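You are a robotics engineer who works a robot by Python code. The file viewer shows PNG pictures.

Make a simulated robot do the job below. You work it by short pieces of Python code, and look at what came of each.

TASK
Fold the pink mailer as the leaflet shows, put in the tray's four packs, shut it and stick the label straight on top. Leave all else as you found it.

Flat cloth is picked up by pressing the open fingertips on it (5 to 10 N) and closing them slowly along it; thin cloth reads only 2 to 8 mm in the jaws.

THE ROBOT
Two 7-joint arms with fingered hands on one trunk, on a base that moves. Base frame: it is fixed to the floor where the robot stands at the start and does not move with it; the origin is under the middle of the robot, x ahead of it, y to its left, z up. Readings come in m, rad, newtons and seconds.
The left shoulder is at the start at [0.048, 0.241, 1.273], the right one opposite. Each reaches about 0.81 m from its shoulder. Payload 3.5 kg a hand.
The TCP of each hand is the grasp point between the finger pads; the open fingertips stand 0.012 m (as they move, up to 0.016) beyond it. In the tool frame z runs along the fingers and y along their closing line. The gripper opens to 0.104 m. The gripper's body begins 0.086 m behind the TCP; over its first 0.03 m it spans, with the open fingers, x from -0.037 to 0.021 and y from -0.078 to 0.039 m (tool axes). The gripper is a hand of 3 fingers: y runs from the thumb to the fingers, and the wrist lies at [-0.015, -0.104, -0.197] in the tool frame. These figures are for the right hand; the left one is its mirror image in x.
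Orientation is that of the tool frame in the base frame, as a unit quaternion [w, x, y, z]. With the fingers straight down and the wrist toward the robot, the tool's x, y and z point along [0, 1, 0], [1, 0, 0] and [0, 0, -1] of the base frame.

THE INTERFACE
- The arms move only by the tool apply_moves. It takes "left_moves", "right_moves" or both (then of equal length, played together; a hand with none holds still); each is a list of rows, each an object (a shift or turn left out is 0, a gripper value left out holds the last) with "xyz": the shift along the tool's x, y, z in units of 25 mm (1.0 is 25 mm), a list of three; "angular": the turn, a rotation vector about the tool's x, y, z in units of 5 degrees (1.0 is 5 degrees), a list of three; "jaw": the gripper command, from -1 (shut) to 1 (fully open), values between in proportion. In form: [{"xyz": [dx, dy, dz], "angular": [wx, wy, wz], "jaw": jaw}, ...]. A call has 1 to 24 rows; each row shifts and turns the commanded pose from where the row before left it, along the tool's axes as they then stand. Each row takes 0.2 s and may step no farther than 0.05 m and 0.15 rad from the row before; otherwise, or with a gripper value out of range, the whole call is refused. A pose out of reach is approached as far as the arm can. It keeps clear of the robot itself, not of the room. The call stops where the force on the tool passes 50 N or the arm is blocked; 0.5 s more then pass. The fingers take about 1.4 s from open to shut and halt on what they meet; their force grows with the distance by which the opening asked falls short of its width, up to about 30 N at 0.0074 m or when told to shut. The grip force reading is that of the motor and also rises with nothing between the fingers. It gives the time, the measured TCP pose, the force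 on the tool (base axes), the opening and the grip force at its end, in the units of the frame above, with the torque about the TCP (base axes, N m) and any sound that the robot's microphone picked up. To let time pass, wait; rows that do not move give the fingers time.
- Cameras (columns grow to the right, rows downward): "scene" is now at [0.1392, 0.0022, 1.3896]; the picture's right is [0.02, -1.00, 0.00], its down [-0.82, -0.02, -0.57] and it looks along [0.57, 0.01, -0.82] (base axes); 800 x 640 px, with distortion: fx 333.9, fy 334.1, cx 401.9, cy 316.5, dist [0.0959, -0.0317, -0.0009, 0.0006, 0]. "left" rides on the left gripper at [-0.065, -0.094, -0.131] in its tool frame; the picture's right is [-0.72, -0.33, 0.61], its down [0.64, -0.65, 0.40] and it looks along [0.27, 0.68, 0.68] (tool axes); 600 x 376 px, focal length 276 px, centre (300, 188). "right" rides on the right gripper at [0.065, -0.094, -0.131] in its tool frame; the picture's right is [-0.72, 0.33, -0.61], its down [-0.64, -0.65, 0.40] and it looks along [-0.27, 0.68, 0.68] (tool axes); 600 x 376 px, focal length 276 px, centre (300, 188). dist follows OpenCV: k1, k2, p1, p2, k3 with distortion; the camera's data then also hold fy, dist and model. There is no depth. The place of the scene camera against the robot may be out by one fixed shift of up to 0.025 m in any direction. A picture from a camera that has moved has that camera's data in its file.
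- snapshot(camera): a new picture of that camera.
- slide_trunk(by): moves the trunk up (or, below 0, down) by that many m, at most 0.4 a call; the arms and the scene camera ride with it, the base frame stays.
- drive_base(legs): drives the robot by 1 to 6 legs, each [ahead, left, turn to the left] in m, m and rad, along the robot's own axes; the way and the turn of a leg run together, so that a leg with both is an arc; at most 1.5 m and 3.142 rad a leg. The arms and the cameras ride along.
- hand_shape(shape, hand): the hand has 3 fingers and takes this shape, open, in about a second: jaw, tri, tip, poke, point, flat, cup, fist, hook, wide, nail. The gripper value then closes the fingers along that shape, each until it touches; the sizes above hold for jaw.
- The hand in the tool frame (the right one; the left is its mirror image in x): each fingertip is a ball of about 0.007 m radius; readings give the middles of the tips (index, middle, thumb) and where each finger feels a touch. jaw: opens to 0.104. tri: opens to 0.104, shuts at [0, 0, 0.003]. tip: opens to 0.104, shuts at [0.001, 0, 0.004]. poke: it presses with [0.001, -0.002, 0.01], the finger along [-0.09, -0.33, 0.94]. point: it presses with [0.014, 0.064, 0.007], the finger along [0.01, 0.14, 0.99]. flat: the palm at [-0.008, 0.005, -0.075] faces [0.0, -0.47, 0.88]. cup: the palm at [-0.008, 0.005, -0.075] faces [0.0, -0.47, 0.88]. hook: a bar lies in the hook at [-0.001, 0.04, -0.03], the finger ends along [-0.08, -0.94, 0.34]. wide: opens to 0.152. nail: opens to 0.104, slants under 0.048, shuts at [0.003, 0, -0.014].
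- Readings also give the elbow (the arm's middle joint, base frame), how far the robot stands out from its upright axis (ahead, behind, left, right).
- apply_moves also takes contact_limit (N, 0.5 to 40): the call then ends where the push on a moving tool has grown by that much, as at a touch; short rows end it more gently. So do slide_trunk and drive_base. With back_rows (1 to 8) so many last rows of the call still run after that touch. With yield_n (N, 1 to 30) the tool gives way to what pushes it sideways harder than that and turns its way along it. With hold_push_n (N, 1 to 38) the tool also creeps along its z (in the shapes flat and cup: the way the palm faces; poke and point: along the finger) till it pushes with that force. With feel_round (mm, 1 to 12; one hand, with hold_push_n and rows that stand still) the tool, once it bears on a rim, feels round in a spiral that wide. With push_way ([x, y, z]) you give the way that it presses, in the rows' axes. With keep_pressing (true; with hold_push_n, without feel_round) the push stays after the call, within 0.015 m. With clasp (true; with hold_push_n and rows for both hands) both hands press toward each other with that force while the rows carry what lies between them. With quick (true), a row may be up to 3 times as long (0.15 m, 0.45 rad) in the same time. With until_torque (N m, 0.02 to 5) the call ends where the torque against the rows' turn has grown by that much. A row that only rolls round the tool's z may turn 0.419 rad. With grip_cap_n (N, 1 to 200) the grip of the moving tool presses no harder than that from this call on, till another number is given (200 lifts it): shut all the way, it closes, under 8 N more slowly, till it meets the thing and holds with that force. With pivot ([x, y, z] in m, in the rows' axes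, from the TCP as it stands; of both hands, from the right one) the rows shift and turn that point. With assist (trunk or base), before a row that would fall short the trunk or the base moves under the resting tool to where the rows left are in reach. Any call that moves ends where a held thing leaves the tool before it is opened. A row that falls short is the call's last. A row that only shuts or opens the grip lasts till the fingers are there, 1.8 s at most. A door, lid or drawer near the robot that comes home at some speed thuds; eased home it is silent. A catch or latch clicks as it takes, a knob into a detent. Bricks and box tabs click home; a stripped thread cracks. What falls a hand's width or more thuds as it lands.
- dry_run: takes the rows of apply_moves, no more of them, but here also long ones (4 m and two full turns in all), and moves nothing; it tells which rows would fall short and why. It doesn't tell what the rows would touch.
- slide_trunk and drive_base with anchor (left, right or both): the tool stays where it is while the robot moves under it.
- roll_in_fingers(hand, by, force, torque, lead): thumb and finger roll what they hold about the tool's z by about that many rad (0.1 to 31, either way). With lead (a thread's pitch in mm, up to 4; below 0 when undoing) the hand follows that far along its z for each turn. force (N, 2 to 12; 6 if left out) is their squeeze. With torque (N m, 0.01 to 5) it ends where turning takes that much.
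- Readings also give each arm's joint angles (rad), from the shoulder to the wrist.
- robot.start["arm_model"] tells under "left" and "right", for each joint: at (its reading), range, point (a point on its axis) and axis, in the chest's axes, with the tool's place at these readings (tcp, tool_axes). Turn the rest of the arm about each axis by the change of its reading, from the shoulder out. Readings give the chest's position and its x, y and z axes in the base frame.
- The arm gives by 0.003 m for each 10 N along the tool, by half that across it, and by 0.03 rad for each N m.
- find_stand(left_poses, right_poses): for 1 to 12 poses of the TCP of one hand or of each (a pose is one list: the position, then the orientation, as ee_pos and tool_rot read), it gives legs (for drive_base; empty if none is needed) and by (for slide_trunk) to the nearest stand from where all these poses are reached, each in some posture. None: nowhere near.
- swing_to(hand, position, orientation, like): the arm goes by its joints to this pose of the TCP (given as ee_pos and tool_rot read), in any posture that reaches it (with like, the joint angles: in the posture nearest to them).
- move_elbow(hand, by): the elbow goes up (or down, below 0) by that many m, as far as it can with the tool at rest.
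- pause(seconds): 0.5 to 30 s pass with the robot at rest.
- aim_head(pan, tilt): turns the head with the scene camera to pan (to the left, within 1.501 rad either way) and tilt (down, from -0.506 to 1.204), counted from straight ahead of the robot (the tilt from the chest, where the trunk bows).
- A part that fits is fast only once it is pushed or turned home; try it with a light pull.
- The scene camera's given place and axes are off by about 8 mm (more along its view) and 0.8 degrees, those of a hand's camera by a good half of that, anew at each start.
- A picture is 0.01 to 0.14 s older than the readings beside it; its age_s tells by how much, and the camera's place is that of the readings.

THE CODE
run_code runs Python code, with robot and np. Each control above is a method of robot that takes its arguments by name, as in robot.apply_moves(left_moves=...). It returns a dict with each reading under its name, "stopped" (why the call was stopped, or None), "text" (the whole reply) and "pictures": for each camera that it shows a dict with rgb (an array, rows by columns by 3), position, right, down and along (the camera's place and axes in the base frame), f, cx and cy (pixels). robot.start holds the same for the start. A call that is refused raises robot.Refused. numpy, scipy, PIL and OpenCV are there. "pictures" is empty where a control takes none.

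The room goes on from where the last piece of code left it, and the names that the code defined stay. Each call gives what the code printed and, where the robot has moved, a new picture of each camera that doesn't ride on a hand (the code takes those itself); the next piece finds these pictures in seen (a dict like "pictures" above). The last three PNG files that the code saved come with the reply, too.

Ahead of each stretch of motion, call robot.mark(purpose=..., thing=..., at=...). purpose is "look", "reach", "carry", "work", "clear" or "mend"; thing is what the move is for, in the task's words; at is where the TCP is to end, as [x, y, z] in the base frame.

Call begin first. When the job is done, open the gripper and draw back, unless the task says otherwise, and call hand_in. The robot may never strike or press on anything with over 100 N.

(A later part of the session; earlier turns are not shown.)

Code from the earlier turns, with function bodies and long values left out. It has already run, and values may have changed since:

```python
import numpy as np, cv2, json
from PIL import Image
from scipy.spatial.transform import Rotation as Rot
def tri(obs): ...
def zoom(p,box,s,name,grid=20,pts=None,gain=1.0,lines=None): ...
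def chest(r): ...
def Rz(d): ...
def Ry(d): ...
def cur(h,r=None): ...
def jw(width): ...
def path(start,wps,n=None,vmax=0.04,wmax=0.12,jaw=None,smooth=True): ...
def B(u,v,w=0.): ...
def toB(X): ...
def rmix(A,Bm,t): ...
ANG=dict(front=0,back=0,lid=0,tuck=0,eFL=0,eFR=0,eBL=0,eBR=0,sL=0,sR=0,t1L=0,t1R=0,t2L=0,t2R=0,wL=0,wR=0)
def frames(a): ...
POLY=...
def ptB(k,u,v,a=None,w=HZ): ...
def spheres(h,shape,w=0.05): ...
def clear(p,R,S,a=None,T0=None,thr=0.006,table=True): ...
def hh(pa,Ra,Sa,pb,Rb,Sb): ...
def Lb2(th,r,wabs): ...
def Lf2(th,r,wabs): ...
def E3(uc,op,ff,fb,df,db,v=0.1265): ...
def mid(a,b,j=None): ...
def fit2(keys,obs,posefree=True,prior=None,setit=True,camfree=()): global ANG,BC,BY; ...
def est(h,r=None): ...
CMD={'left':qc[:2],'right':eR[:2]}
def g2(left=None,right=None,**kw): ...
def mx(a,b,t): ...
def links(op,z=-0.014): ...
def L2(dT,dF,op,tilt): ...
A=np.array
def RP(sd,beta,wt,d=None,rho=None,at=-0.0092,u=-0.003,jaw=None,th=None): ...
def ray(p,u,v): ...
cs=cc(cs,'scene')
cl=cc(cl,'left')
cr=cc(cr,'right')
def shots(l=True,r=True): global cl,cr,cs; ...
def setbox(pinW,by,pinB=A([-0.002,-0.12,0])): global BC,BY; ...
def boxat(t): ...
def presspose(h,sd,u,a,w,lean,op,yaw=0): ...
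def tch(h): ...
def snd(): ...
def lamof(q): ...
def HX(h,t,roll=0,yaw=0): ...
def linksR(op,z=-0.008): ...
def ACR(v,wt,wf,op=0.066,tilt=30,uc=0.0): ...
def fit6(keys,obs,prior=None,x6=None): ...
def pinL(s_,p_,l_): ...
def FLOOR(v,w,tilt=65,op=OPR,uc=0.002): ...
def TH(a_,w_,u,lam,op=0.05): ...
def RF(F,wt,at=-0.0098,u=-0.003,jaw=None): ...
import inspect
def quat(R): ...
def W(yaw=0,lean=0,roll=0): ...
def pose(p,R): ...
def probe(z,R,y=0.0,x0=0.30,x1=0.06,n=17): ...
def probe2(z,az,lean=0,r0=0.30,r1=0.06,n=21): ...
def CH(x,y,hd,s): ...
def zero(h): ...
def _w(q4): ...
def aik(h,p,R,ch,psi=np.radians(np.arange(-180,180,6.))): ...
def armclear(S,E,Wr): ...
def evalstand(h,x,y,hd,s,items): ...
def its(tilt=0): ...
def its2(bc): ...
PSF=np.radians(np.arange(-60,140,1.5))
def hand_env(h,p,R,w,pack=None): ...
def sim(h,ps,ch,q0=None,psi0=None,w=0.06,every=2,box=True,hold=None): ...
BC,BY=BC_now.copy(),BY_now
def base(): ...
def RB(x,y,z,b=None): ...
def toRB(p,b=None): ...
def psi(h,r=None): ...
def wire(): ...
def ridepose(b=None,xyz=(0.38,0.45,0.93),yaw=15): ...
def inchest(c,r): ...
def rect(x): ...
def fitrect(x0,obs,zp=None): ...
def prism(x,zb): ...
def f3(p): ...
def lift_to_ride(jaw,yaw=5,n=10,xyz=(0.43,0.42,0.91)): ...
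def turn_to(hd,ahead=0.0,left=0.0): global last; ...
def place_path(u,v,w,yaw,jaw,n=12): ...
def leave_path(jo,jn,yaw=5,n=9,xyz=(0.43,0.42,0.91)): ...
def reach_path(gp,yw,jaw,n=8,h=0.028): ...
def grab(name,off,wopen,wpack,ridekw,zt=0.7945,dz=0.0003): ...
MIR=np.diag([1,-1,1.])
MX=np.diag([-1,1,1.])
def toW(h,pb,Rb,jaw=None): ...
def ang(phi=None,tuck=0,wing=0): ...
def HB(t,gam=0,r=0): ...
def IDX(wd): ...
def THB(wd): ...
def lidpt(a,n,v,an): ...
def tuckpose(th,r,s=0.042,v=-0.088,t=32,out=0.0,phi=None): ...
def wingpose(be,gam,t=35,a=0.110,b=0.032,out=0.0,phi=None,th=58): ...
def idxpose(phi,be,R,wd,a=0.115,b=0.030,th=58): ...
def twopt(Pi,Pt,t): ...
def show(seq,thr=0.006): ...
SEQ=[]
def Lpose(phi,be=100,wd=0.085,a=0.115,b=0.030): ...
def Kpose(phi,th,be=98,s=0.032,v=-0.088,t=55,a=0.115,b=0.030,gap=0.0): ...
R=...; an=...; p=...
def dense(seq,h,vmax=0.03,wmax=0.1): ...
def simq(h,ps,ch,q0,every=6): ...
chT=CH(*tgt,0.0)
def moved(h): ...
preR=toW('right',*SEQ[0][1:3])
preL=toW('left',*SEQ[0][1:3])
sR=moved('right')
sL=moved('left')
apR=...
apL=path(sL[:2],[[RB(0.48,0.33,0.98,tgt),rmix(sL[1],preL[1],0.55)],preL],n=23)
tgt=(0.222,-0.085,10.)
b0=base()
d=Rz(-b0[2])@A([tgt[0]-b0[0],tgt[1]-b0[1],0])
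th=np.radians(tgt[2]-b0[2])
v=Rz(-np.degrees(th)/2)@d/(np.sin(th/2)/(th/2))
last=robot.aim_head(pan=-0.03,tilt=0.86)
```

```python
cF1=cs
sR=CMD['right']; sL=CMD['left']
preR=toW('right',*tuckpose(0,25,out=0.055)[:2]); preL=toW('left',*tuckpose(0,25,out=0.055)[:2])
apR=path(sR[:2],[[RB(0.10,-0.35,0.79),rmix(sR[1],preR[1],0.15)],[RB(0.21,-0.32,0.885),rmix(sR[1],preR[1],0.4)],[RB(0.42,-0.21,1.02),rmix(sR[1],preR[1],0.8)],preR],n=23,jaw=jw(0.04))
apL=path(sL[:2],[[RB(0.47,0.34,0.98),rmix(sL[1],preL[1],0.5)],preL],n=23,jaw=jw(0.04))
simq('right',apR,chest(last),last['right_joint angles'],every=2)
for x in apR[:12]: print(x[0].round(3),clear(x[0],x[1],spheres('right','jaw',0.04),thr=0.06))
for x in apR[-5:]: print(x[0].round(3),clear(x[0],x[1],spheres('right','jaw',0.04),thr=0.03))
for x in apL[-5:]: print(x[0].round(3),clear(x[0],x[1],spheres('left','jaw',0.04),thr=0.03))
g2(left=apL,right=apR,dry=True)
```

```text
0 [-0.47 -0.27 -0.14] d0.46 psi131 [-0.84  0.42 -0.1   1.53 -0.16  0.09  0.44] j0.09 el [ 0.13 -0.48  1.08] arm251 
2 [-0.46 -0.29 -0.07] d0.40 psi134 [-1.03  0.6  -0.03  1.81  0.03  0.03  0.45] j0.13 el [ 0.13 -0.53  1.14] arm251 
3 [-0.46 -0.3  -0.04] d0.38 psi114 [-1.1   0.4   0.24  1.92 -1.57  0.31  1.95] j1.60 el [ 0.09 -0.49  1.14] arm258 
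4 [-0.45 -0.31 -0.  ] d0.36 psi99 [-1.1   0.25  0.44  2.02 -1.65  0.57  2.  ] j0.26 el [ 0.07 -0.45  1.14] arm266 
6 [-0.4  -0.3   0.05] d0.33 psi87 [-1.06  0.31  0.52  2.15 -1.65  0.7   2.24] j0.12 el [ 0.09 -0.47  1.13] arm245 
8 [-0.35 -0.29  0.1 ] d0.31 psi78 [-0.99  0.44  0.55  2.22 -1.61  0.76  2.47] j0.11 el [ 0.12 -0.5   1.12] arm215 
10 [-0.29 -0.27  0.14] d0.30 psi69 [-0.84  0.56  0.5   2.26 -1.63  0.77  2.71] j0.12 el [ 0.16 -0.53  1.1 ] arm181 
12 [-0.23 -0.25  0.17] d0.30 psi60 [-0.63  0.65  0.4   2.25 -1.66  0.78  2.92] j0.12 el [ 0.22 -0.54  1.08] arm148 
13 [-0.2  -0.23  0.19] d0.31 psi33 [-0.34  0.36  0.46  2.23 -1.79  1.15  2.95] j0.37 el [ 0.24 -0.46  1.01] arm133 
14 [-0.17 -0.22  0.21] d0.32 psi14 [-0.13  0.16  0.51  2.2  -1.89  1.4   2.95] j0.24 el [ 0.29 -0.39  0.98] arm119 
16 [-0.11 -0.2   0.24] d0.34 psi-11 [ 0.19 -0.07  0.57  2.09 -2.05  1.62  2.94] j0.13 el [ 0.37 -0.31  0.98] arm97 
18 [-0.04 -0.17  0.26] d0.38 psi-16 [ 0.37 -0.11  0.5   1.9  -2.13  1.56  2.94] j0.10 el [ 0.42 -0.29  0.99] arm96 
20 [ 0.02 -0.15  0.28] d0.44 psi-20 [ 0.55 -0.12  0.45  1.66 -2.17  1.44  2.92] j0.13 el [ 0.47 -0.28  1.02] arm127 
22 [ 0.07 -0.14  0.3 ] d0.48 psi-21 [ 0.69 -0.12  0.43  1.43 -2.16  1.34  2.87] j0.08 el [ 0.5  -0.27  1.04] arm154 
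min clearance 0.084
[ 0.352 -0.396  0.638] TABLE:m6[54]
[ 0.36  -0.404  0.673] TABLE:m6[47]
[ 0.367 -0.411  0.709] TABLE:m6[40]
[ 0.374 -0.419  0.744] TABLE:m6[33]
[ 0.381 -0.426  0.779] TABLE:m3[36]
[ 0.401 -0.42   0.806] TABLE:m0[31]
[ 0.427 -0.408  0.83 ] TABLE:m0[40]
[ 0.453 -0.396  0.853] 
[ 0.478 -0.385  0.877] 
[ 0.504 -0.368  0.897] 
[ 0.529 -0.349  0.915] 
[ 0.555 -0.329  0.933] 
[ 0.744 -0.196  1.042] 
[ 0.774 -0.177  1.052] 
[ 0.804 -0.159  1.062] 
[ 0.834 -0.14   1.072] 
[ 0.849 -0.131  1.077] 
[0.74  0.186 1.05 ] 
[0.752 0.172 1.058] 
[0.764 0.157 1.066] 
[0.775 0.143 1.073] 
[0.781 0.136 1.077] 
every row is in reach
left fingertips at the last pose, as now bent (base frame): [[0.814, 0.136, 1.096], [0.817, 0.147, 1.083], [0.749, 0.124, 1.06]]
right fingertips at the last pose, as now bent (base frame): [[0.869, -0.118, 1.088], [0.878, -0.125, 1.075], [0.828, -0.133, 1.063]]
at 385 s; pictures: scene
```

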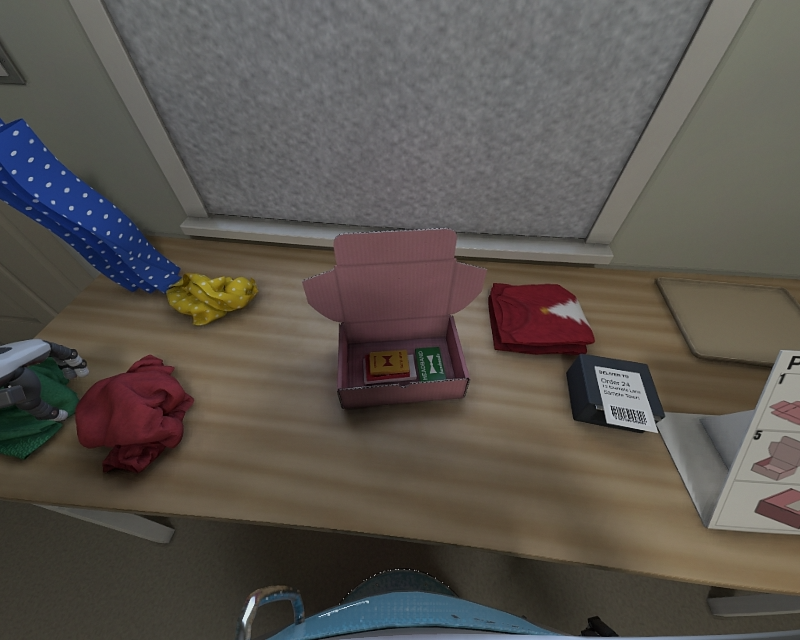

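```python
hd=base()[2]
apR=path(sR[:2],[[RB(0.105,-0.335,0.70),W(hd+14,-18)],[RB(0.125,-0.36,0.805),W(hd+18,-24)],[RB(0.22,-0.34,0.865),rmix(W(hd+20,-15),preR[1],0.2)],[RB(0.42,-0.215,1.01),rmix(W(hd+20,-5),preR[1],0.75)],preR],n=24,jaw=jw(0.04))
apL=path(sL[:2],[[RB(0.47,0.34,0.98),rmix(sL[1],preL[1],0.5)],preL],n=24,jaw=jw(0.04))
simq('right',apR,chest(last),last['right_joint angles'],every=2)
for x in apR[:10]: print(x[0].round(3),clear(x[0],x[1],spheres('right','jaw',0.04),thr=0.06))
g2(left=apL,right=apR,dry=True)
print(max(np.linalg.norm(Rot.from_matrix(a[1].T@b[1]).as_rotvec()) for a,b in zip(apR[:-1],apR[1:])))
```

```text
0 [-0.47 -0.27 -0.15] d0.45 psi128 [-0.81  0.45 -0.15  1.56 -0.51 -0.02  0.81] j0.36 el [ 0.14 -0.49  1.08] arm240 
2 [-0.45 -0.29 -0.09] d0.39 psi124 [-0.76  0.9  -0.39  1.89 -0.11 -0.48  0.83] j0.21 el [ 0.22 -0.57  1.12] arm204 
4 [-0.44 -0.31 -0.03] d0.33 psi128 [-0.82  1.2  -0.34  2.14  0.1  -0.65  0.87] j0.14 el [ 0.28 -0.61  1.18] arm200 
6 [-0.41 -0.32  0.03] d0.29 psi106 [-1.1   1.04  0.22  2.3   0.57 -0.79  0.34] j0.64 el [ 0.23 -0.61  1.19] arm199 
8 [-0.35 -0.31  0.07] d0.29 psi99 [-1.1   1.02  0.39  2.3   0.9  -0.68  0.12] j0.15 el [ 0.23 -0.61  1.19] arm180 
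10 [-0.3  -0.29  0.11] d0.30 psi97 [-1.05  1.12  0.44  2.27  1.15 -0.55  0.08] j0.11 el [ 0.26 -0.62  1.2 ] arm159 
12 [-0.24 -0.27  0.14] d0.30 psi96 [-0.9   1.24  0.36  2.24  1.36 -0.43  0.09] j0.10 el [ 0.3  -0.62  1.2 ] arm136 
14 [-0.19 -0.24  0.18] d0.32 psi92 [-0.53  1.3   0.08  2.19  1.57 -0.35  0.05] j0.24 el [ 0.34 -0.62  1.19] arm114 
16 [-0.13 -0.21  0.22] d0.34 psi75 [-0.13  1.12 -0.13  2.11  1.63 -0.45  0.04] j0.17 el [ 0.36 -0.59  1.13] arm96 
18 [-0.07 -0.19  0.25] d0.37 psi61 [ 0.19  0.94 -0.28  1.96  1.6  -0.55  0.08] j0.16 el [ 0.4  -0.55  1.09] arm86 
20 [-0.01 -0.17  0.27] d0.42 psi51 [ 0.44  0.76 -0.38  1.76  1.61 -0.61  0.06] j0.12 el [ 0.45 -0.51  1.07] arm82 
22 [ 0.06 -0.14  0.29] d0.46 psi42 [ 0.64  0.58 -0.42  1.5   1.66 -0.65 -0.04] j0.13 el [ 0.5  -0.45  1.07] arm87 
23 [ 0.07 -0.14  0.3 ] d0.48 psi39 [ 0.68  0.52 -0.41  1.43  1.67 -0.67 -0.07] j0.07 el [ 0.51 -0.44  1.07] arm93 
min clearance 0.07
[ 0.355 -0.396  0.634] TABLE:m6[49]
[ 0.368 -0.403  0.661] TABLE:m6[34]
[ 0.38  -0.409  0.687] TABLE:knuck[18]
[ 0.39  -0.416  0.718] TABLE:m8[8]
[ 0.398 -0.423  0.753] TABLE:m6[0]
[ 0.406 -0.43   0.787] TABLE:m4[8]
[ 0.423 -0.429  0.814] TABLE:m0[17]
[ 0.45  -0.418  0.832] TABLE:m0[33]
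[ 0.477 -0.408  0.85 ] TABLE:m0[53]
[ 0.504 -0.396  0.868] 
every row is in reach
left fingertips at the last pose, as now bent (base frame): [[0.814, 0.137, 1.096], [0.817, 0.147, 1.083], [0.749, 0.124, 1.06]]
right fingertips at the last pose, as now bent (base frame): [[0.869, -0.117, 1.089], [0.877, -0.125, 1.076], [0.827, -0.132, 1.063]]
0.1082802792133341
at 385 s; pictures: scene
```

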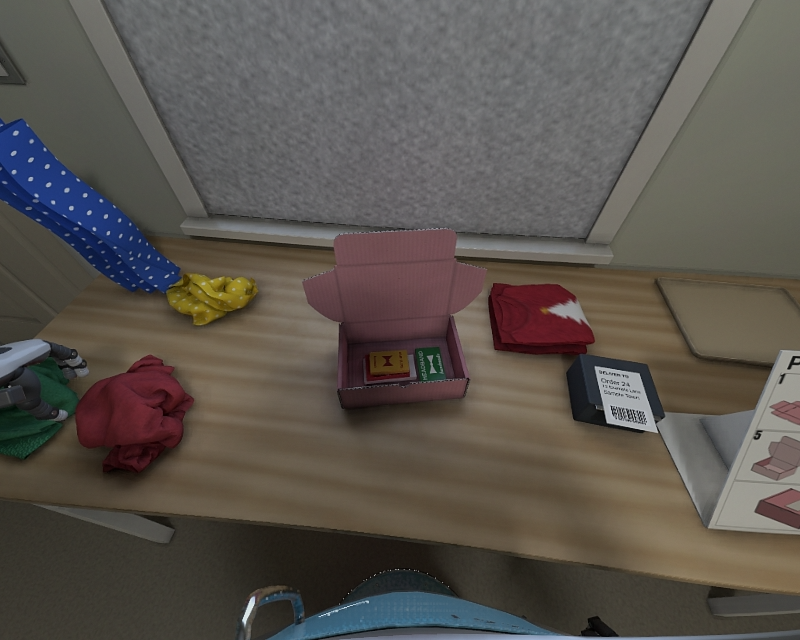

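```python
apR=path(sR[:2],[[RB(0.066,-0.33,0.69),W(hd+16,-18)],[RB(0.078,-0.35,0.805),W(hd+22,-26)],[RB(0.18,-0.335,0.865),rmix(W(hd+22,-17),preR[1],0.2)],[RB(0.42,-0.215,1.01),rmix(W(hd+20,-5),preR[1],0.75)],preR],n=24,jaw=jw(0.04))
simq('right',apR,chest(last),last['right_joint angles'],every=2)
for x in apR[:10]: print(x[0].round(3),clear(x[0],x[1],spheres('right','jaw',0.04),thr=0.06))
r=g2(left=apL,right=apR,dry=True)
print(max(np.linalg.norm(Rot.from_matrix(a[1].T@b[1]).as_rotvec()) for a,b in zip(apR[:-1],apR[1:])))
```

```text
0 [-0.48 -0.27 -0.15] d0.46 psi131 [-0.82  0.45 -0.15  1.55 -1.26 -0.01  1.55] j1.09 el [ 0.14 -0.48  1.08] arm246 
1 [-0.48 -0.28 -0.12] d0.42 psi139 [-0.82  0.72 -0.35  1.72 -0.55 -0.27  1.08] j0.70 el [ 0.18 -0.54  1.11] arm234 
2 [-0.48 -0.29 -0.1 ] d0.39 psi139 [-0.81  0.89 -0.42  1.86 -0.28 -0.43  0.94] j0.28 el [ 0.21 -0.57  1.13] arm226 
4 [-0.48 -0.3  -0.03] d0.33 psi139 [-0.95  1.15 -0.32  2.16 -0.02 -0.63  0.87] j0.15 el [ 0.26 -0.61  1.18] arm231 
5 [-0.47 -0.31  0.01] d0.29 psi101 [-1.1   0.67  0.19  2.29  0.48 -0.89 -0.04] j0.90 el [ 0.14 -0.55  1.16] arm236 
6 [-0.46 -0.31  0.03] d0.28 psi92 [-1.1   0.62  0.32  2.36  0.63 -0.98 -0.16] j0.15 el [ 0.13 -0.54  1.16] arm233 
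8 [-0.39 -0.3   0.07] d0.28 psi85 [-1.05  0.68  0.46  2.36  0.97 -0.91 -0.23] j0.17 el [ 0.16 -0.56  1.15] arm211 
10 [-0.33 -0.29  0.11] d0.28 psi78 [-0.92  0.75  0.48  2.34  1.19 -0.89 -0.21] j0.09 el [ 0.19 -0.57  1.14] arm184 
12 [-0.27 -0.26  0.14] d0.29 psi69 [-0.7   0.8   0.41  2.3   1.32 -0.9  -0.12] j0.12 el [ 0.23 -0.57  1.11] arm155 
14 [-0.21 -0.24  0.18] d0.31 psi60 [-0.44  0.8   0.29  2.23  1.4  -0.89 -0.05] j0.13 el [ 0.27 -0.56  1.08] arm125 
16 [-0.15 -0.21  0.22] d0.33 psi51 [-0.18  0.76  0.14  2.13  1.45 -0.86  0.01] j0.13 el [ 0.32 -0.54  1.06] arm100 
18 [-0.08 -0.19  0.24] d0.37 psi42 [ 0.1   0.67 -0.01  1.98  1.44 -0.85  0.06] j0.15 el [ 0.38 -0.51  1.04] arm88 
20 [-0.01 -0.17  0.27] d0.41 psi33 [ 0.35  0.54 -0.11  1.77  1.43 -0.87  0.04] j0.12 el [ 0.44 -0.46  1.03] arm89 
22 [ 0.06 -0.14  0.29] d0.46 psi25 [ 0.57  0.4  -0.18  1.51  1.46 -0.85 -0.04] j0.14 el [ 0.49 -0.41  1.04] arm103 
23 [ 0.07 -0.14  0.3 ] d0.48 psi24 [ 0.63  0.36 -0.19  1.43  1.48 -0.84 -0.07] j0.08 el [ 0.5  -0.4   1.05] arm108 
min clearance 0.08
[ 0.348 -0.396  0.632] TABLE:m6[56]
[ 0.348 -0.404  0.656] TABLE:m6[54]
[ 0.347 -0.411  0.68 ] TABLE:knuck[51]
[ 0.35  -0.417  0.712] TABLE:knuck[44]
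[ 0.354 -0.423  0.749] TABLE:m7[43]
[ 0.359 -0.429  0.786] TABLE:m6[44]
[ 0.377 -0.427  0.814] TABLE:m4[47]
[ 0.407 -0.417  0.833] TABLE:m0[42]
[ 0.437 -0.408  0.851] TABLE:m0[54]
[ 0.466 -0.396  0.869] 
every row is in reach
left fingertips at the last pose, as now bent (base frame): [[0.814, 0.137, 1.096], [0.817, 0.147, 1.083], [0.749, 0.124, 1.06]]
right fingertips at the last pose, as now bent (base frame): [[0.869, -0.117, 1.089], [0.877, -0.125, 1.075], [0.827, -0.132, 1.063]]
0.11376251291766701
at 385 s; pictures: scene
```

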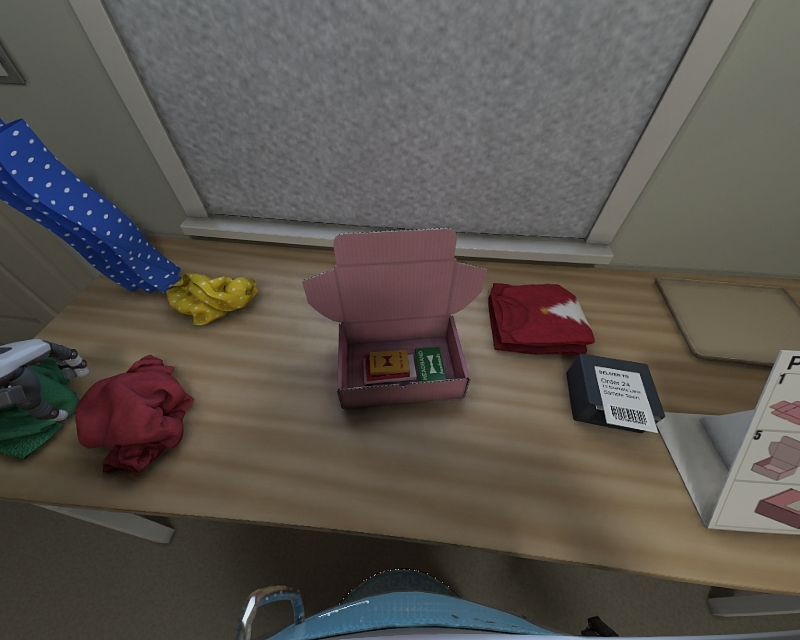

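```python
g2(left=apL,right=apR)
print(psi('left'),psi('right'))
shots()
zoom(cs,(260,150,560,420),4,'a.png',lines=wire(),gain=1.3)
zoom(cl,(0,0,600,376),2.2,'b.png',grid=50,gain=1.3,lines=wire()[:4])
zoom(cr,(0,0,600,376),2.2,'c.png',grid=50,gain=1.3,lines=wire()[:4])
```

```text
t 390.7 stopped: None
left [0.7807 0.1353 1.0786] [0.491, 0.607, 0.609, -0.139] F [-0.6, -1.7, 0.0] M [0.01, -0.01, 0.02] w 0.0402 gf 0.0 q [0.595, 0.709, -0.565, 1.724, 1.22, -0.363, 0.531]
right [ 0.8505 -0.1288  1.0756] [-0.26, 0.442, 0.738, 0.438] F [-0.1, 0.1, -0.8] M [0.05, 0.03, 0.0] w 0.0408 gf 0.0 q [1.007, 0.798, -1.087, 1.426, -0.646, 0.311, 2.651]
  * left joints allow a turn about the tool's z of [0.0, -3.316]
  * right joints allow a turn about the tool's z of [0.873, -1.047]
(52, 0.422) (74, 0.478)
at 391 s; pictures: scene, a.png, b.png, c.png
```

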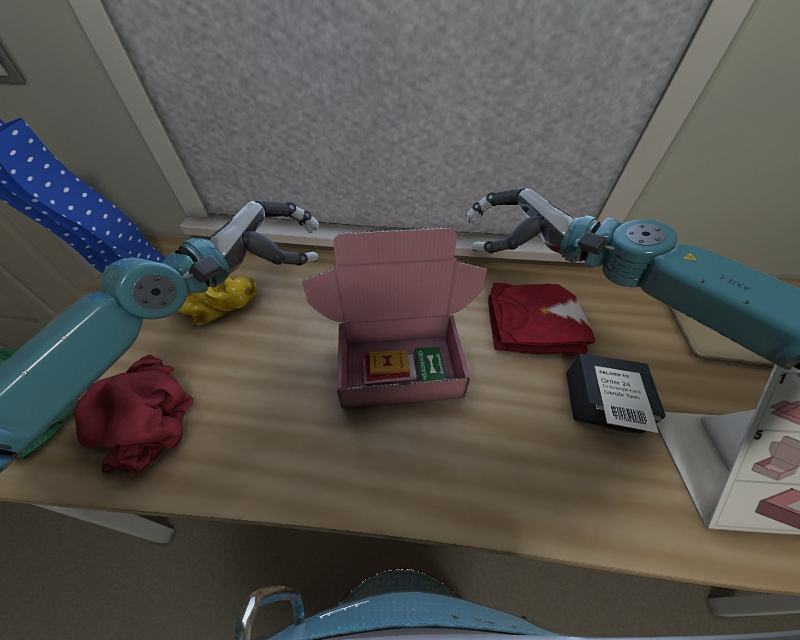

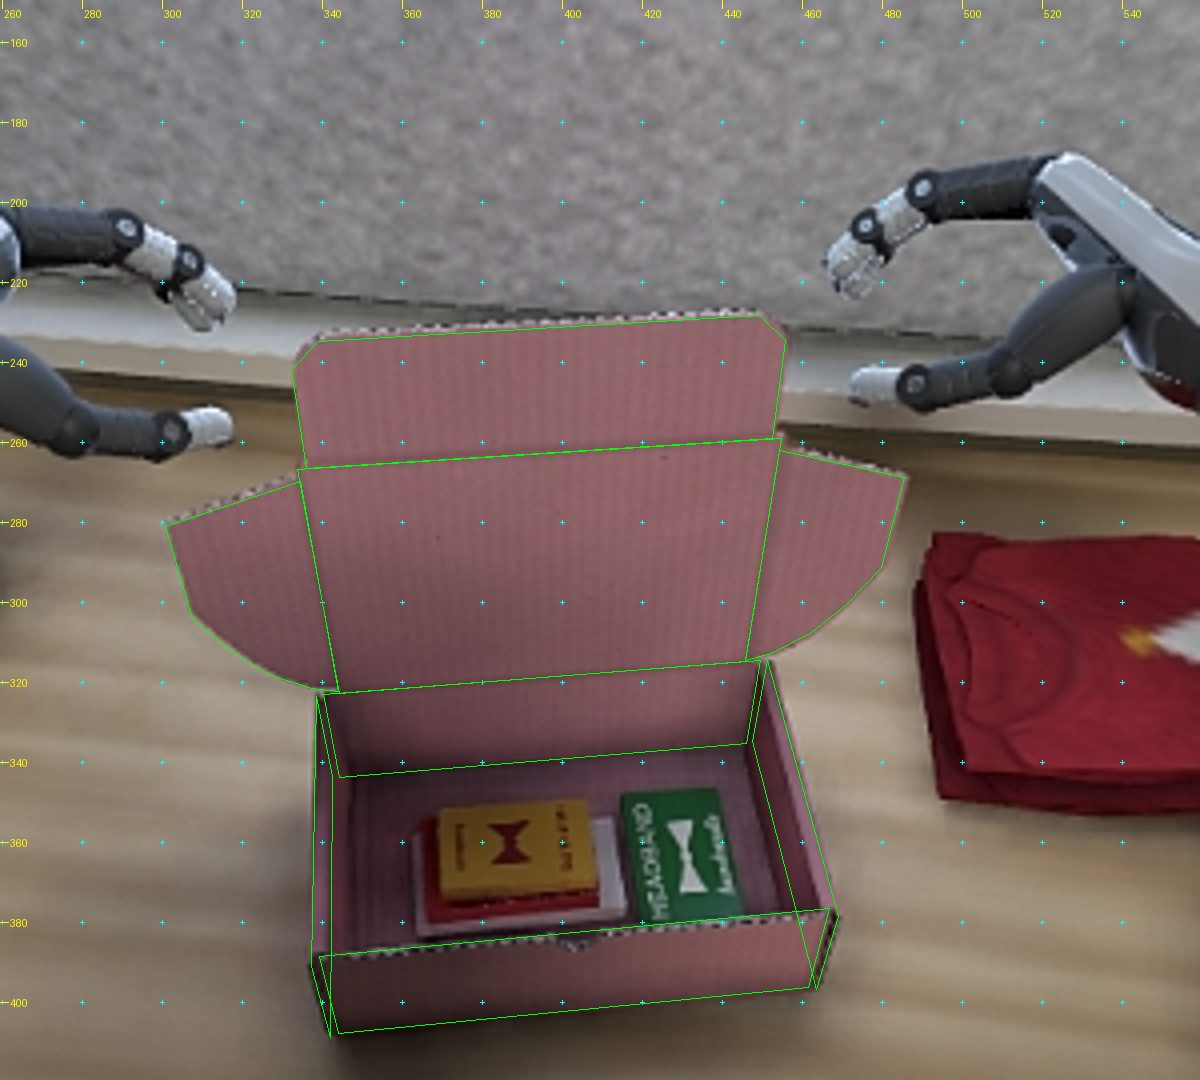

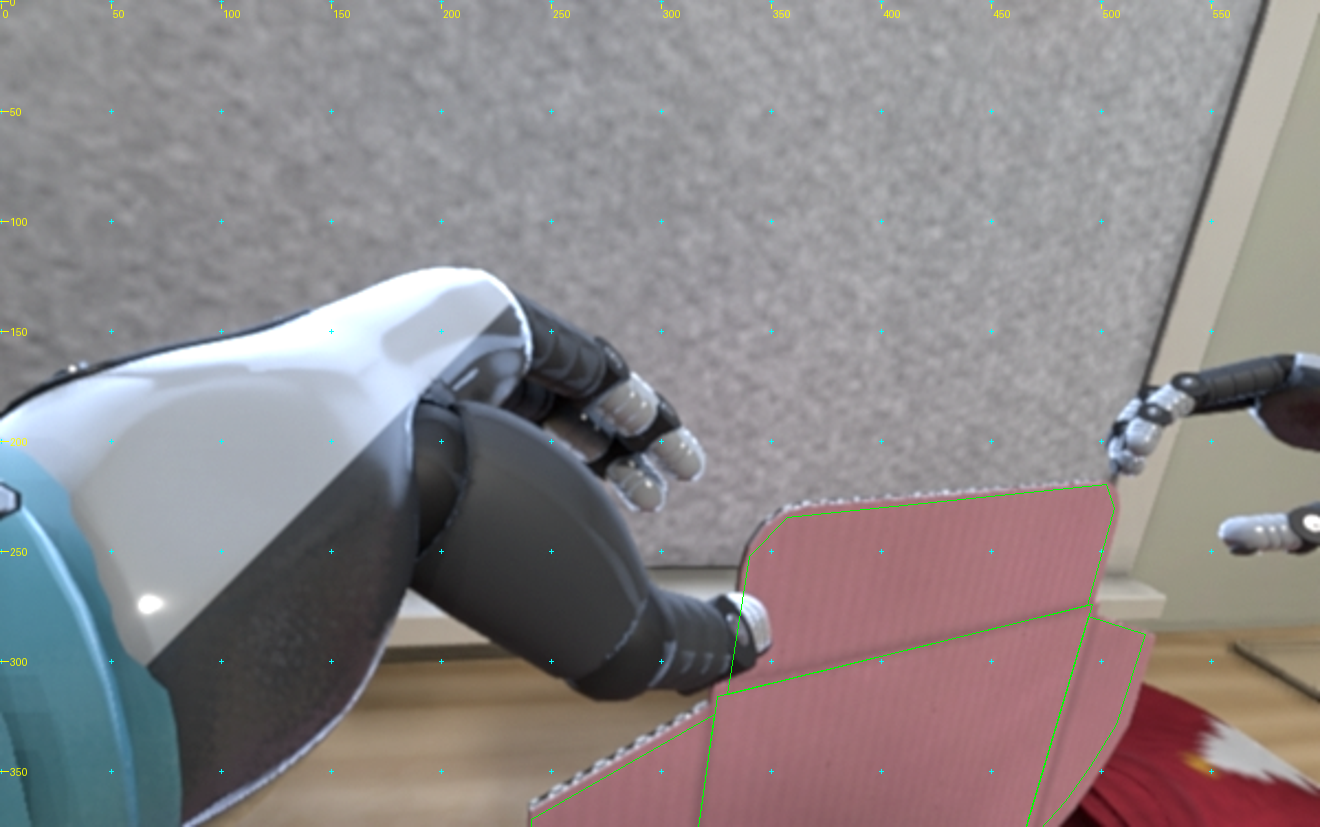

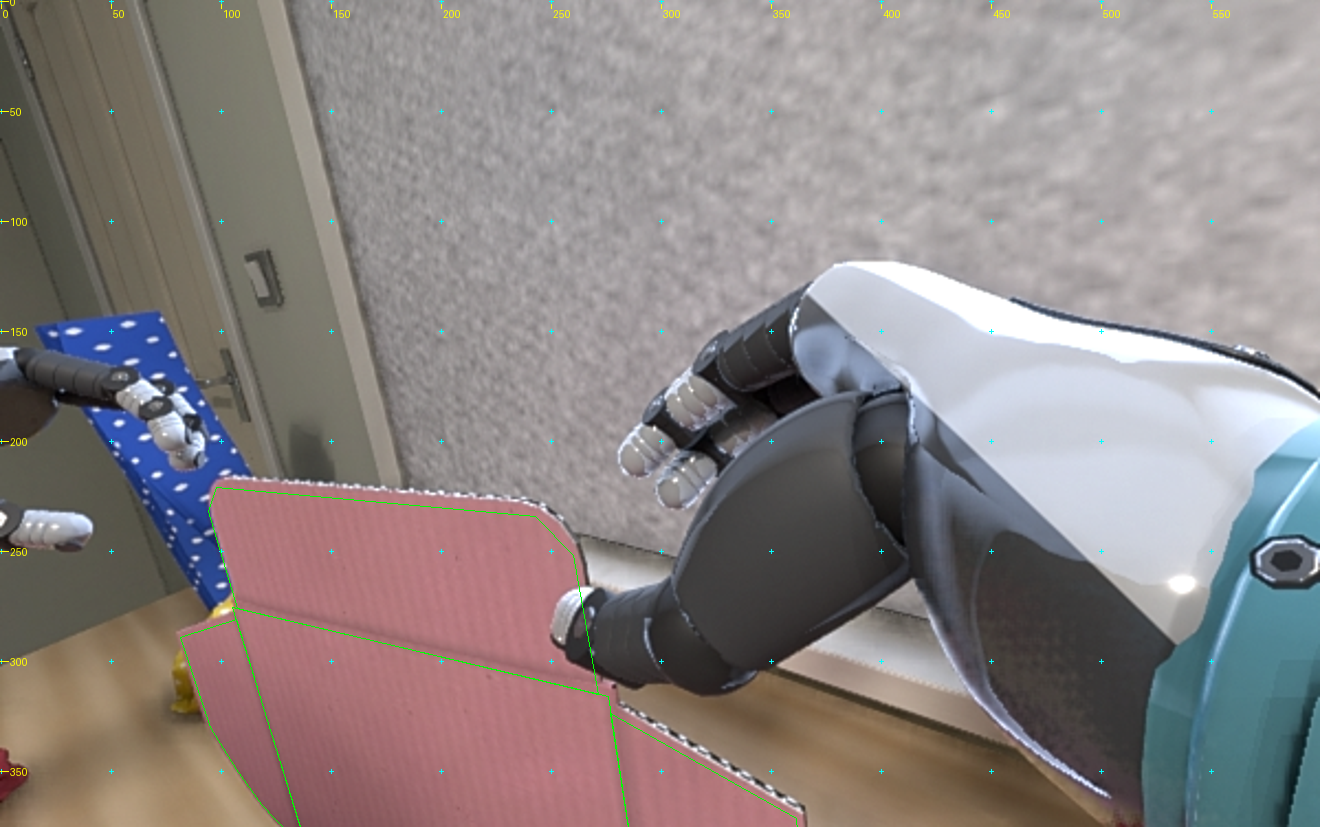

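```python
print(last['right_elbow'])
simq('right',dense(SEQ,'right'),chest(last),last['right_joint angles'],every=4)
Q,E,Wr,S,d=aik('right',*cur('right'),chest(last),np.radians(np.arange(0,125,10.)))
for q,e in zip(Q,E): print(q[:7].round(2),round(np.degrees(q[7])),e.round(2),round(armclear(S,e[None],Wr)[0],3))
```

```text
[0.534, -0.4878, 1.148]
0 [ 0.08 -0.13  0.29] d0.48 psi74 [ 1.01  0.79 -1.09  1.43 -0.64  0.3   2.64] j0.01 el [ 0.54 -0.49  1.15] arm85 
4 [ 0.07 -0.09  0.27] d0.48 psi59 [ 0.78  0.62 -0.84  1.41 -0.75  0.3   2.41] j0.13 el [ 0.52 -0.45  1.09] arm98 
8 [ 0.05 -0.09  0.25] d0.49 psi36 [ 0.5   0.41 -0.44  1.36 -0.73  0.56  1.9 ] j0.14 el [ 0.47 -0.41  1.02] arm124 
12 [ 0.04 -0.09  0.22] d0.53 psi21 [ 0.5   0.21 -0.25  1.04 -0.65  0.96  1.42] j0.11 el [ 0.47 -0.36  1.01] arm146 disp62
16 [ 0.05 -0.11  0.21] d0.53 psi21 [ 0.48  0.22 -0.24  1.02 -0.62  0.93  1.42] j0.13 el [ 0.46 -0.36  1.01] arm141 disp49
20 [ 0.05 -0.13  0.21] d0.49 psi39 [ 0.43  0.45 -0.43  1.36 -0.63  0.43  1.89] j0.13 el [ 0.45 -0.43  1.02] arm111 
24 [ 0.06 -0.16  0.22] d0.46 psi72 [ 0.74  0.81 -0.99  1.54  0.27 -0.01  1.66] j0.83 el [ 0.5 -0.5  1.1] arm78 
28 [ 0.07 -0.19  0.22] d0.45 psi90 [ 1.19  0.93 -1.47  1.55  0.95 -0.22  1.55] j0.19 el [ 0.53 -0.52  1.18] arm87 
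32 [ 0.07 -0.14  0.19] d0.44 psi65 [ 0.74  0.7  -0.96  1.66  0.28 -0.59  1.91] j0.21 el [ 0.5  -0.47  1.09] arm109 
36 [ 0.05 -0.12  0.19] d0.40 psi48 [ 0.57  0.49 -0.84  1.81 -0.17 -1.05  2.17] j0.09 el [ 0.48 -0.42  1.04] arm143 
40 [ 0.03 -0.1   0.19] d0.39 psi47 [ 0.53  0.48 -0.86  1.88 -0.22 -1.1   2.18] j0.08 el [ 0.47 -0.42  1.03] arm148 
44 [ 0.01 -0.1   0.19] d0.39 psi61 [ 0.62  0.71 -0.94  1.88  0.12 -0.72  2.  ] j0.10 el [ 0.48 -0.48  1.07] arm129 
48 [-0.01 -0.11  0.19] d0.40 psi78 [ 0.86  0.88 -1.2   1.83  0.56 -0.46  1.73] j0.06 el [ 0.5  -0.51  1.13] arm110 
52 [-0.04 -0.11  0.17] d0.38 psi81 [ 0.98  0.91 -1.3   1.92  0.8  -0.69  1.67] j0.06 el [ 0.51 -0.52  1.15] arm118 
56 [-0.07 -0.11  0.15] d0.39 psi81 [ 1.05  0.86 -1.33  1.87  1.01 -0.89  1.56] j0.05 el [ 0.53 -0.5   1.15] arm118 
60 [-0.06 -0.11  0.14] d0.42 psi81 [ 1.1   0.78 -1.37  1.75  1.16 -1.03  1.64] j0.07 el [ 0.55 -0.48  1.16] arm115 
64 [-0.06 -0.11  0.13] d0.42 psi81 [ 1.12  0.74 -1.4   1.76  1.04 -1.09  1.88] j0.09 el [ 0.55 -0.47  1.15] arm116 
68 [-0.05 -0.11  0.12] d0.40 psi81 [ 1.12  0.68 -1.46  1.83  0.76 -1.24  2.19] j0.08 el [ 0.56 -0.45  1.15] arm116 
70 [-0.06 -0.11  0.09] d0.39 psi81 [ 1.03  0.68 -1.51  1.87  0.47 -1.22  2.26] j0.15 el [ 0.55 -0.46  1.13] arm115 
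min clearance 0.043
[ 0.63  0.1   0.14  1.42  1.21 -1.12 -0.14] 0 [ 0.5  -0.33  1.03] 0.137
[ 0.62  0.21  0.01  1.42  1.32 -1.01 -0.1 ] 10 [ 0.5  -0.36  1.03] 0.127
[ 0.63  0.32 -0.13  1.42  1.43 -0.89 -0.08] 20 [ 0.5  -0.39  1.04] 0.114
[ 0.65  0.43 -0.28  1.42  1.55 -0.78 -0.06] 30 [ 0.5  -0.41  1.05] 0.103
[ 0.7   0.53 -0.43  1.42  1.68 -0.66 -0.07] 40 [ 0.51 -0.44  1.07] 0.093
[ 0.76  0.63 -0.61  1.42  1.85 -0.54 -0.11] 50 [ 0.52 -0.46  1.09] 0.085
[ 0.85  0.71 -0.8   1.42  2.06 -0.43 -0.2 ] 60 [ 0.52 -0.47  1.11] 0.082
[ 0.97  0.78 -1.01  1.42  2.36 -0.34 -0.39] 70 [ 0.53 -0.49  1.14] 0.084
[ 1.11  0.82 -1.25  1.42  2.81 -0.27 -0.72] 80 [ 0.54 -0.49  1.16] 0.09
[ 1.43  0.84 -1.76  1.42 -2.44 -0.32 -1.53] 100 [ 0.56 -0.49  1.22] 0.109
[ 1.59  0.8  -2.01  1.42 -2.11 -0.41 -1.75] 110 [ 0.57 -0.48  1.24] 0.121
[ 1.72  0.75 -2.24  1.42 -1.89 -0.52 -1.86] 120 [ 0.58 -0.47  1.27] 0.133
[ 0.85  0.71 -0.8   1.42 -1.08  0.43  2.94] 60 [ 0.52 -0.47  1.11] 0.082
[ 0.97  0.78 -1.01  1.42 -0.78  0.34  2.75] 70 [ 0.53 -0.49  1.14] 0.084
[ 1.11  0.82 -1.25  1.42 -0.34  0.27  2.42] 80 [ 0.54 -0.49  1.16] 0.09
[ 1.27  0.84 -1.5   1.42  0.22  0.27  1.98] 90 [ 0.55 -0.5   1.19] 0.099
[ 1.43  0.84 -1.76  1.42  0.7   0.32  1.61] 100 [ 0.56 -0.49  1.22] 0.109
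[ 1.59  0.8  -2.01  1.42  1.03  0.41  1.39] 110 [ 0.57 -0.48  1.24] 0.121
[ 1.72  0.75 -2.24  1.42  1.26  0.52  1.28] 120 [ 0.58 -0.47  1.27] 0.133
at 391 s; pictures: none, as the robot has not moved
```

```python
cG,cGl,cGr=cs,cl,cr
def montage(items,name):
    ims=[]
    for i,(cam,box,s,g) in enumerate(items):
        zoom(cam,box,s,'t.png',grid=10,gain=g); ims.append(Image.open('t.png').copy())
    W_=sum(i.width for i in ims); H_=max(i.height for i in ims); M=Image.new('RGB',(W_,H_)); x=0
    for i in ims: M.paste(i,(x,0)); x+=i.width
    M.save(name)
montage([(cl,(230,215,370,376),5,1.3),(cl,(470,205,540,310),7,1.3)],'b.png')
montage([(cr,(70,205,140,310),7,1.3),(cr,(235,215,375,376),5,1.3)],'c.png')
import os; os.remove('t.png')
```

```text
at 391 s; pictures: b.png, c.png
```

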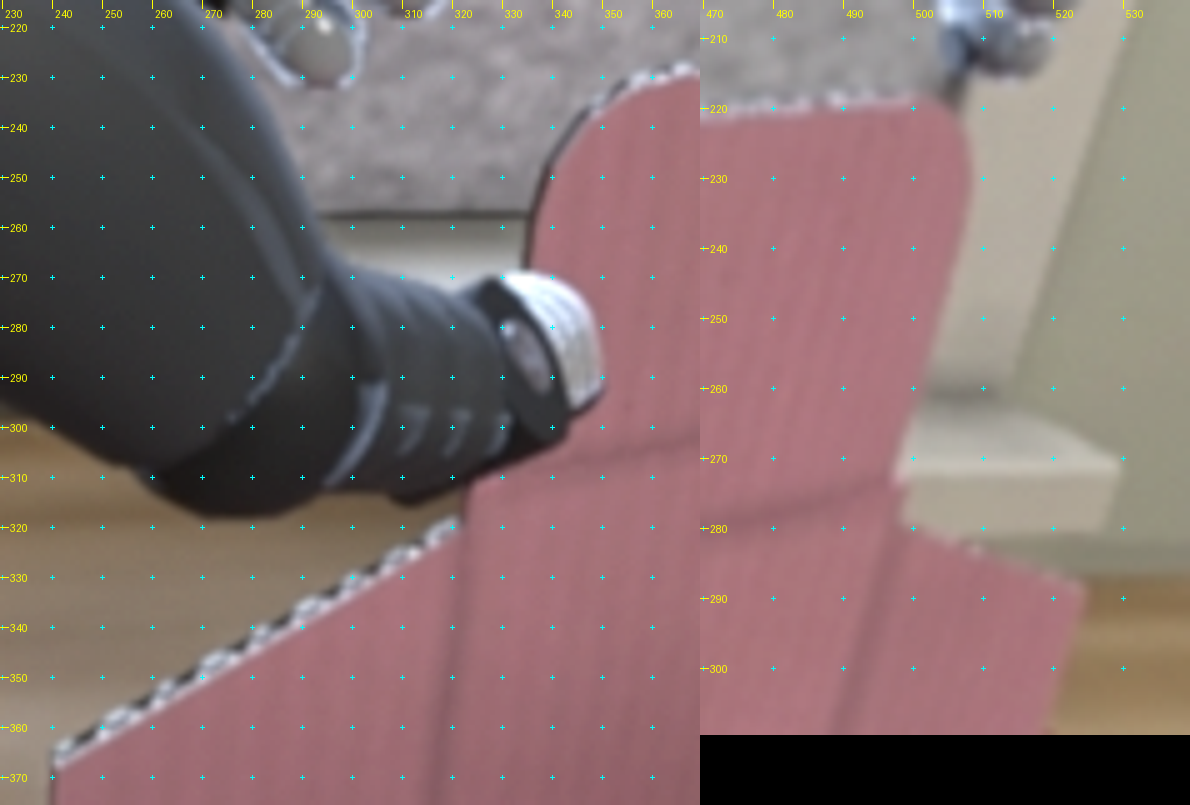

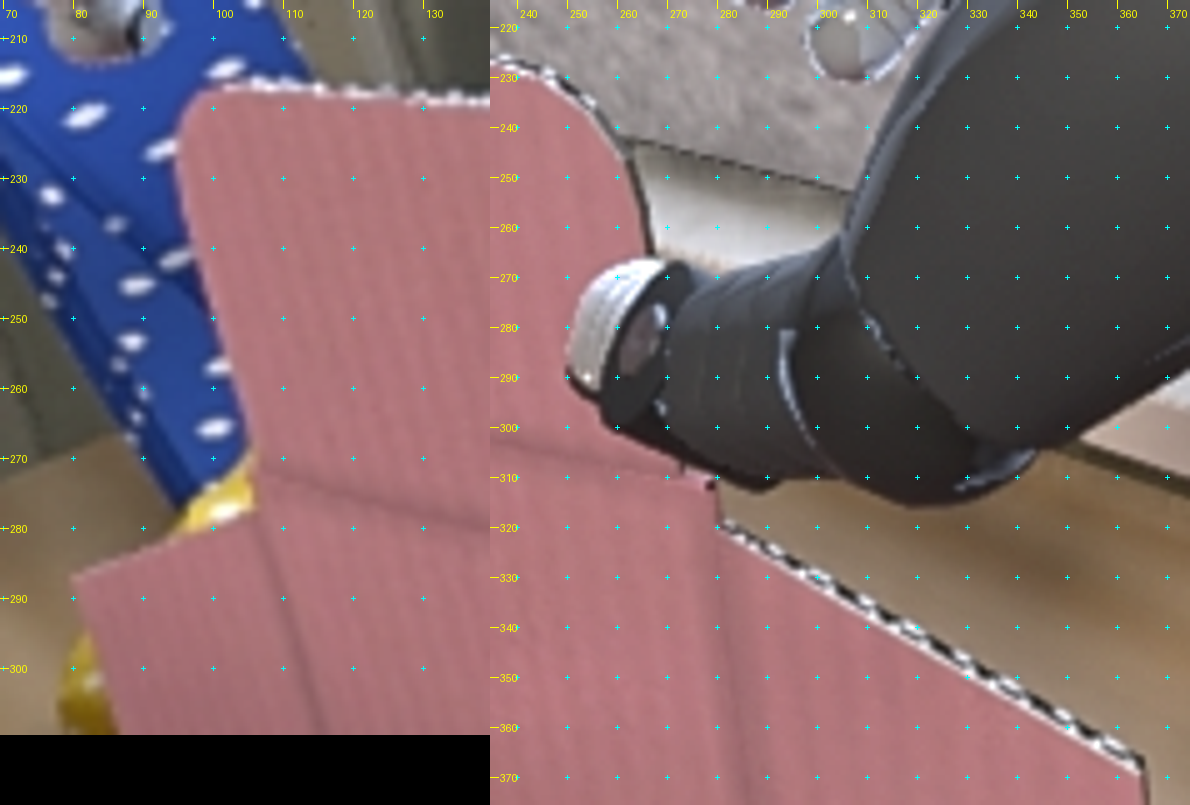

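```python
for nm,obs,mod in(('wR tip',[(cr,364.5,370),(cl,524.5,289),(cs,486,269)],('wR',0.275,-0.175)),('wL tip',[(cl,240.5,368.5),(cr,80,287.5),(cs,301,280.5)],('wL',0.275,0.175)),
  ('wR root',[(cr,279.5,321),(cl,498,279.5)],('wR',0.297,-0.111)),('wL root',[(cl,321.5,321.5),(cr,106.5,278)],('wL',0.297,0.111)),
  ('crease R',[(cr,278.5,310.5),(cl,498.5,273)],('lid',0.304,-0.111)),('crease L',[(cl,324,310.5),(cr,105.5,271.5)],('lid',0.304,0.111))):
    X,e=tri(obs); print(nm,toB(X).round(4),ptB(*mod,None,0.003).round(4),e)
# top edge of the tuck on the plane of the lid
u0=ptB('tuck',0.37,0,None,0.003)[0]
for cam,px in((cl,(368,229.5)),(cl,(490,220)),(cr,(236,228.5)),(cr,(115,218.5))):
    o,d=ray(cam,*px); ob=toB(o); db=Rz(BY).T@d; print((ob+db*(u0-ob[0])/db[0]).round(4))
print(ptB('tuck',0.37,0,None,0.003))
```

```text
wR tip [ 0.0825 -0.1764  0.1996] [ 0.0836 -0.175   0.1982] [0.0022, 0.0021, 0.0013]
wL tip [0.0841 0.175  0.2012] [0.0836 0.175  0.1982] [0.0008, 0.0004, 0.001]
wR root [ 0.0842 -0.1137  0.2226] [ 0.0843 -0.111   0.2202] [0.0014, 0.0014]
wL root [0.0866 0.1135 0.2227] [0.0843 0.111  0.2202] [0.0005, 0.0005]
crease R [ 0.0857 -0.1133  0.2304] [ 0.0845 -0.111   0.2272] [0.0018, 0.0018]
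crease L [0.0874 0.112  0.2313] [0.0845 0.111  0.2272] [0.0, 0.0]
[0.0864 0.0847 0.297 ]
[ 0.0864 -0.0689  0.2949]
[ 0.0864 -0.0884  0.298 ]
[0.0864 0.0597 0.2983]
[0.0864 0.     0.2932]
at 391 s; pictures: none, as the robot has not moved
```

```python
LH,LT,LV=0.152,0.3065,0.1125
src=inspect.getsource(frames).replace('0.1505','LH').replace('0.304','LT').replace('g*0.111','g*LV'); exec(src)
for k in('wL','wR'): POLY[k]=A([[u+0.002,v+np.sign(v)*(0.0015 if abs(v)<0.12 else 0.001)] for u,v in POLY[k]])
POLY['tuck']=A([[u+0.003,v] for u,v in POLY['tuck']]); POLY['lid']=A([[LH,LV],[LT,LV],[LT,-LV],[LH,-LV]]); POLY['back']=A([[0.0787,0.1193],[LH,0.1193],[LH,-0.1193],[0.0787,-0.1193]])
def tuckpose(th,r,s=0.040,v=-0.086,t=32,out=0.0,phi=None):
    an=ang(phi,th,0); R=HB(t,0,r); P=ptB('tuck',LT+s,v,an,0.0015)
    return P-R@A([0,0,0.0035+out]),R,an
def wingpose(be,gam,t=35,a=0.109,b=0.031,out=0.0,phi=None,th=58):
    an=ang(phi,th,be); R=HB(t,gam); P=ptB('wR',LH+a,-(LV+b),an,0.0015)
    return P-R@A([0,0,0.0035+out]),R,an
def both(lst,**kw):
    return g2(left=[toW('left',*x) for x in lst],right=[toW('right',*x) for x in lst],**kw)
def TP(th,r,jaw,**k): p,R,an=tuckpose(th,r,**k); return (p,R,jaw)
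lst=[TP(0,25,jw(0.04),out=0.043),TP(0,25,jw(0.04),out=0.02),TP(2,25,jw(0.035),out=0.004),TP(6,25,jw(0.02)),TP(8,25,jw(0.008)),TP(8,25,-1),TP(8,25,-1)]
show([('t',p,R,(j+1)*0.052,ang(None,0,0)) for p,R,j in lst[:4]])
robot.mark(purpose='work',thing="mailer's tuck flap",at=f3(toW('left',*TP(118,77,0))[0]))
both(lst,grip_cap_n=8)
shots(); zoom(cs,(260,150,560,420),4,'a.png',gain=1.3)
```

```text
t         [ 0.077 -0.125  0.292] w0.040  | i0-i0 226
t         [ 0.082 -0.106  0.281] w0.040  | i0-i0 187
t         [ 0.084 -0.092  0.273] w0.035  | i0-i0 159
t         [ 0.082 -0.089  0.271] w0.020 tuck:i0_[1] | i0-i0 153
t 394.4 stopped: None
left [0.7986 0.0901 1.0512] [0.491, 0.607, 0.609, -0.139] F [-0.3, 1.8, 0.5] M [-0.03, 0.07, 0.02] w 0.0033 gf 7.7 q [0.597, 0.541, -0.592, 1.639, 1.045, -0.361, 0.565]
right [ 0.8446 -0.0795  1.049 ] [-0.26, 0.442, 0.738, 0.438] F [-0.2, -2.0, -0.3] M [0.0, 0.06, -0.04] w 0.0 gf 8.2 q [0.99, 0.677, -1.127, 1.384, -0.663, 0.223, 2.611]
  * left_mean force [-0.1, 0.64, 0.74]
  * left_touch [[-0.0078, 0.0037, 0.0033], None, [0.001, -0.0026, 0.0036]]
  * right_mean force [-0.18, -0.46, -0.06]
  * right_touch [[0.0082, 0.0, 0.0029], None, [-0.0027, -0.0046, 0.0038]]
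  * left joints allow a turn about the tool's z of [0.0, -3.142]
  * right joints allow a turn about the tool's z of [1.047, -0.873]
at 395 s; pictures: scene, a.png
```

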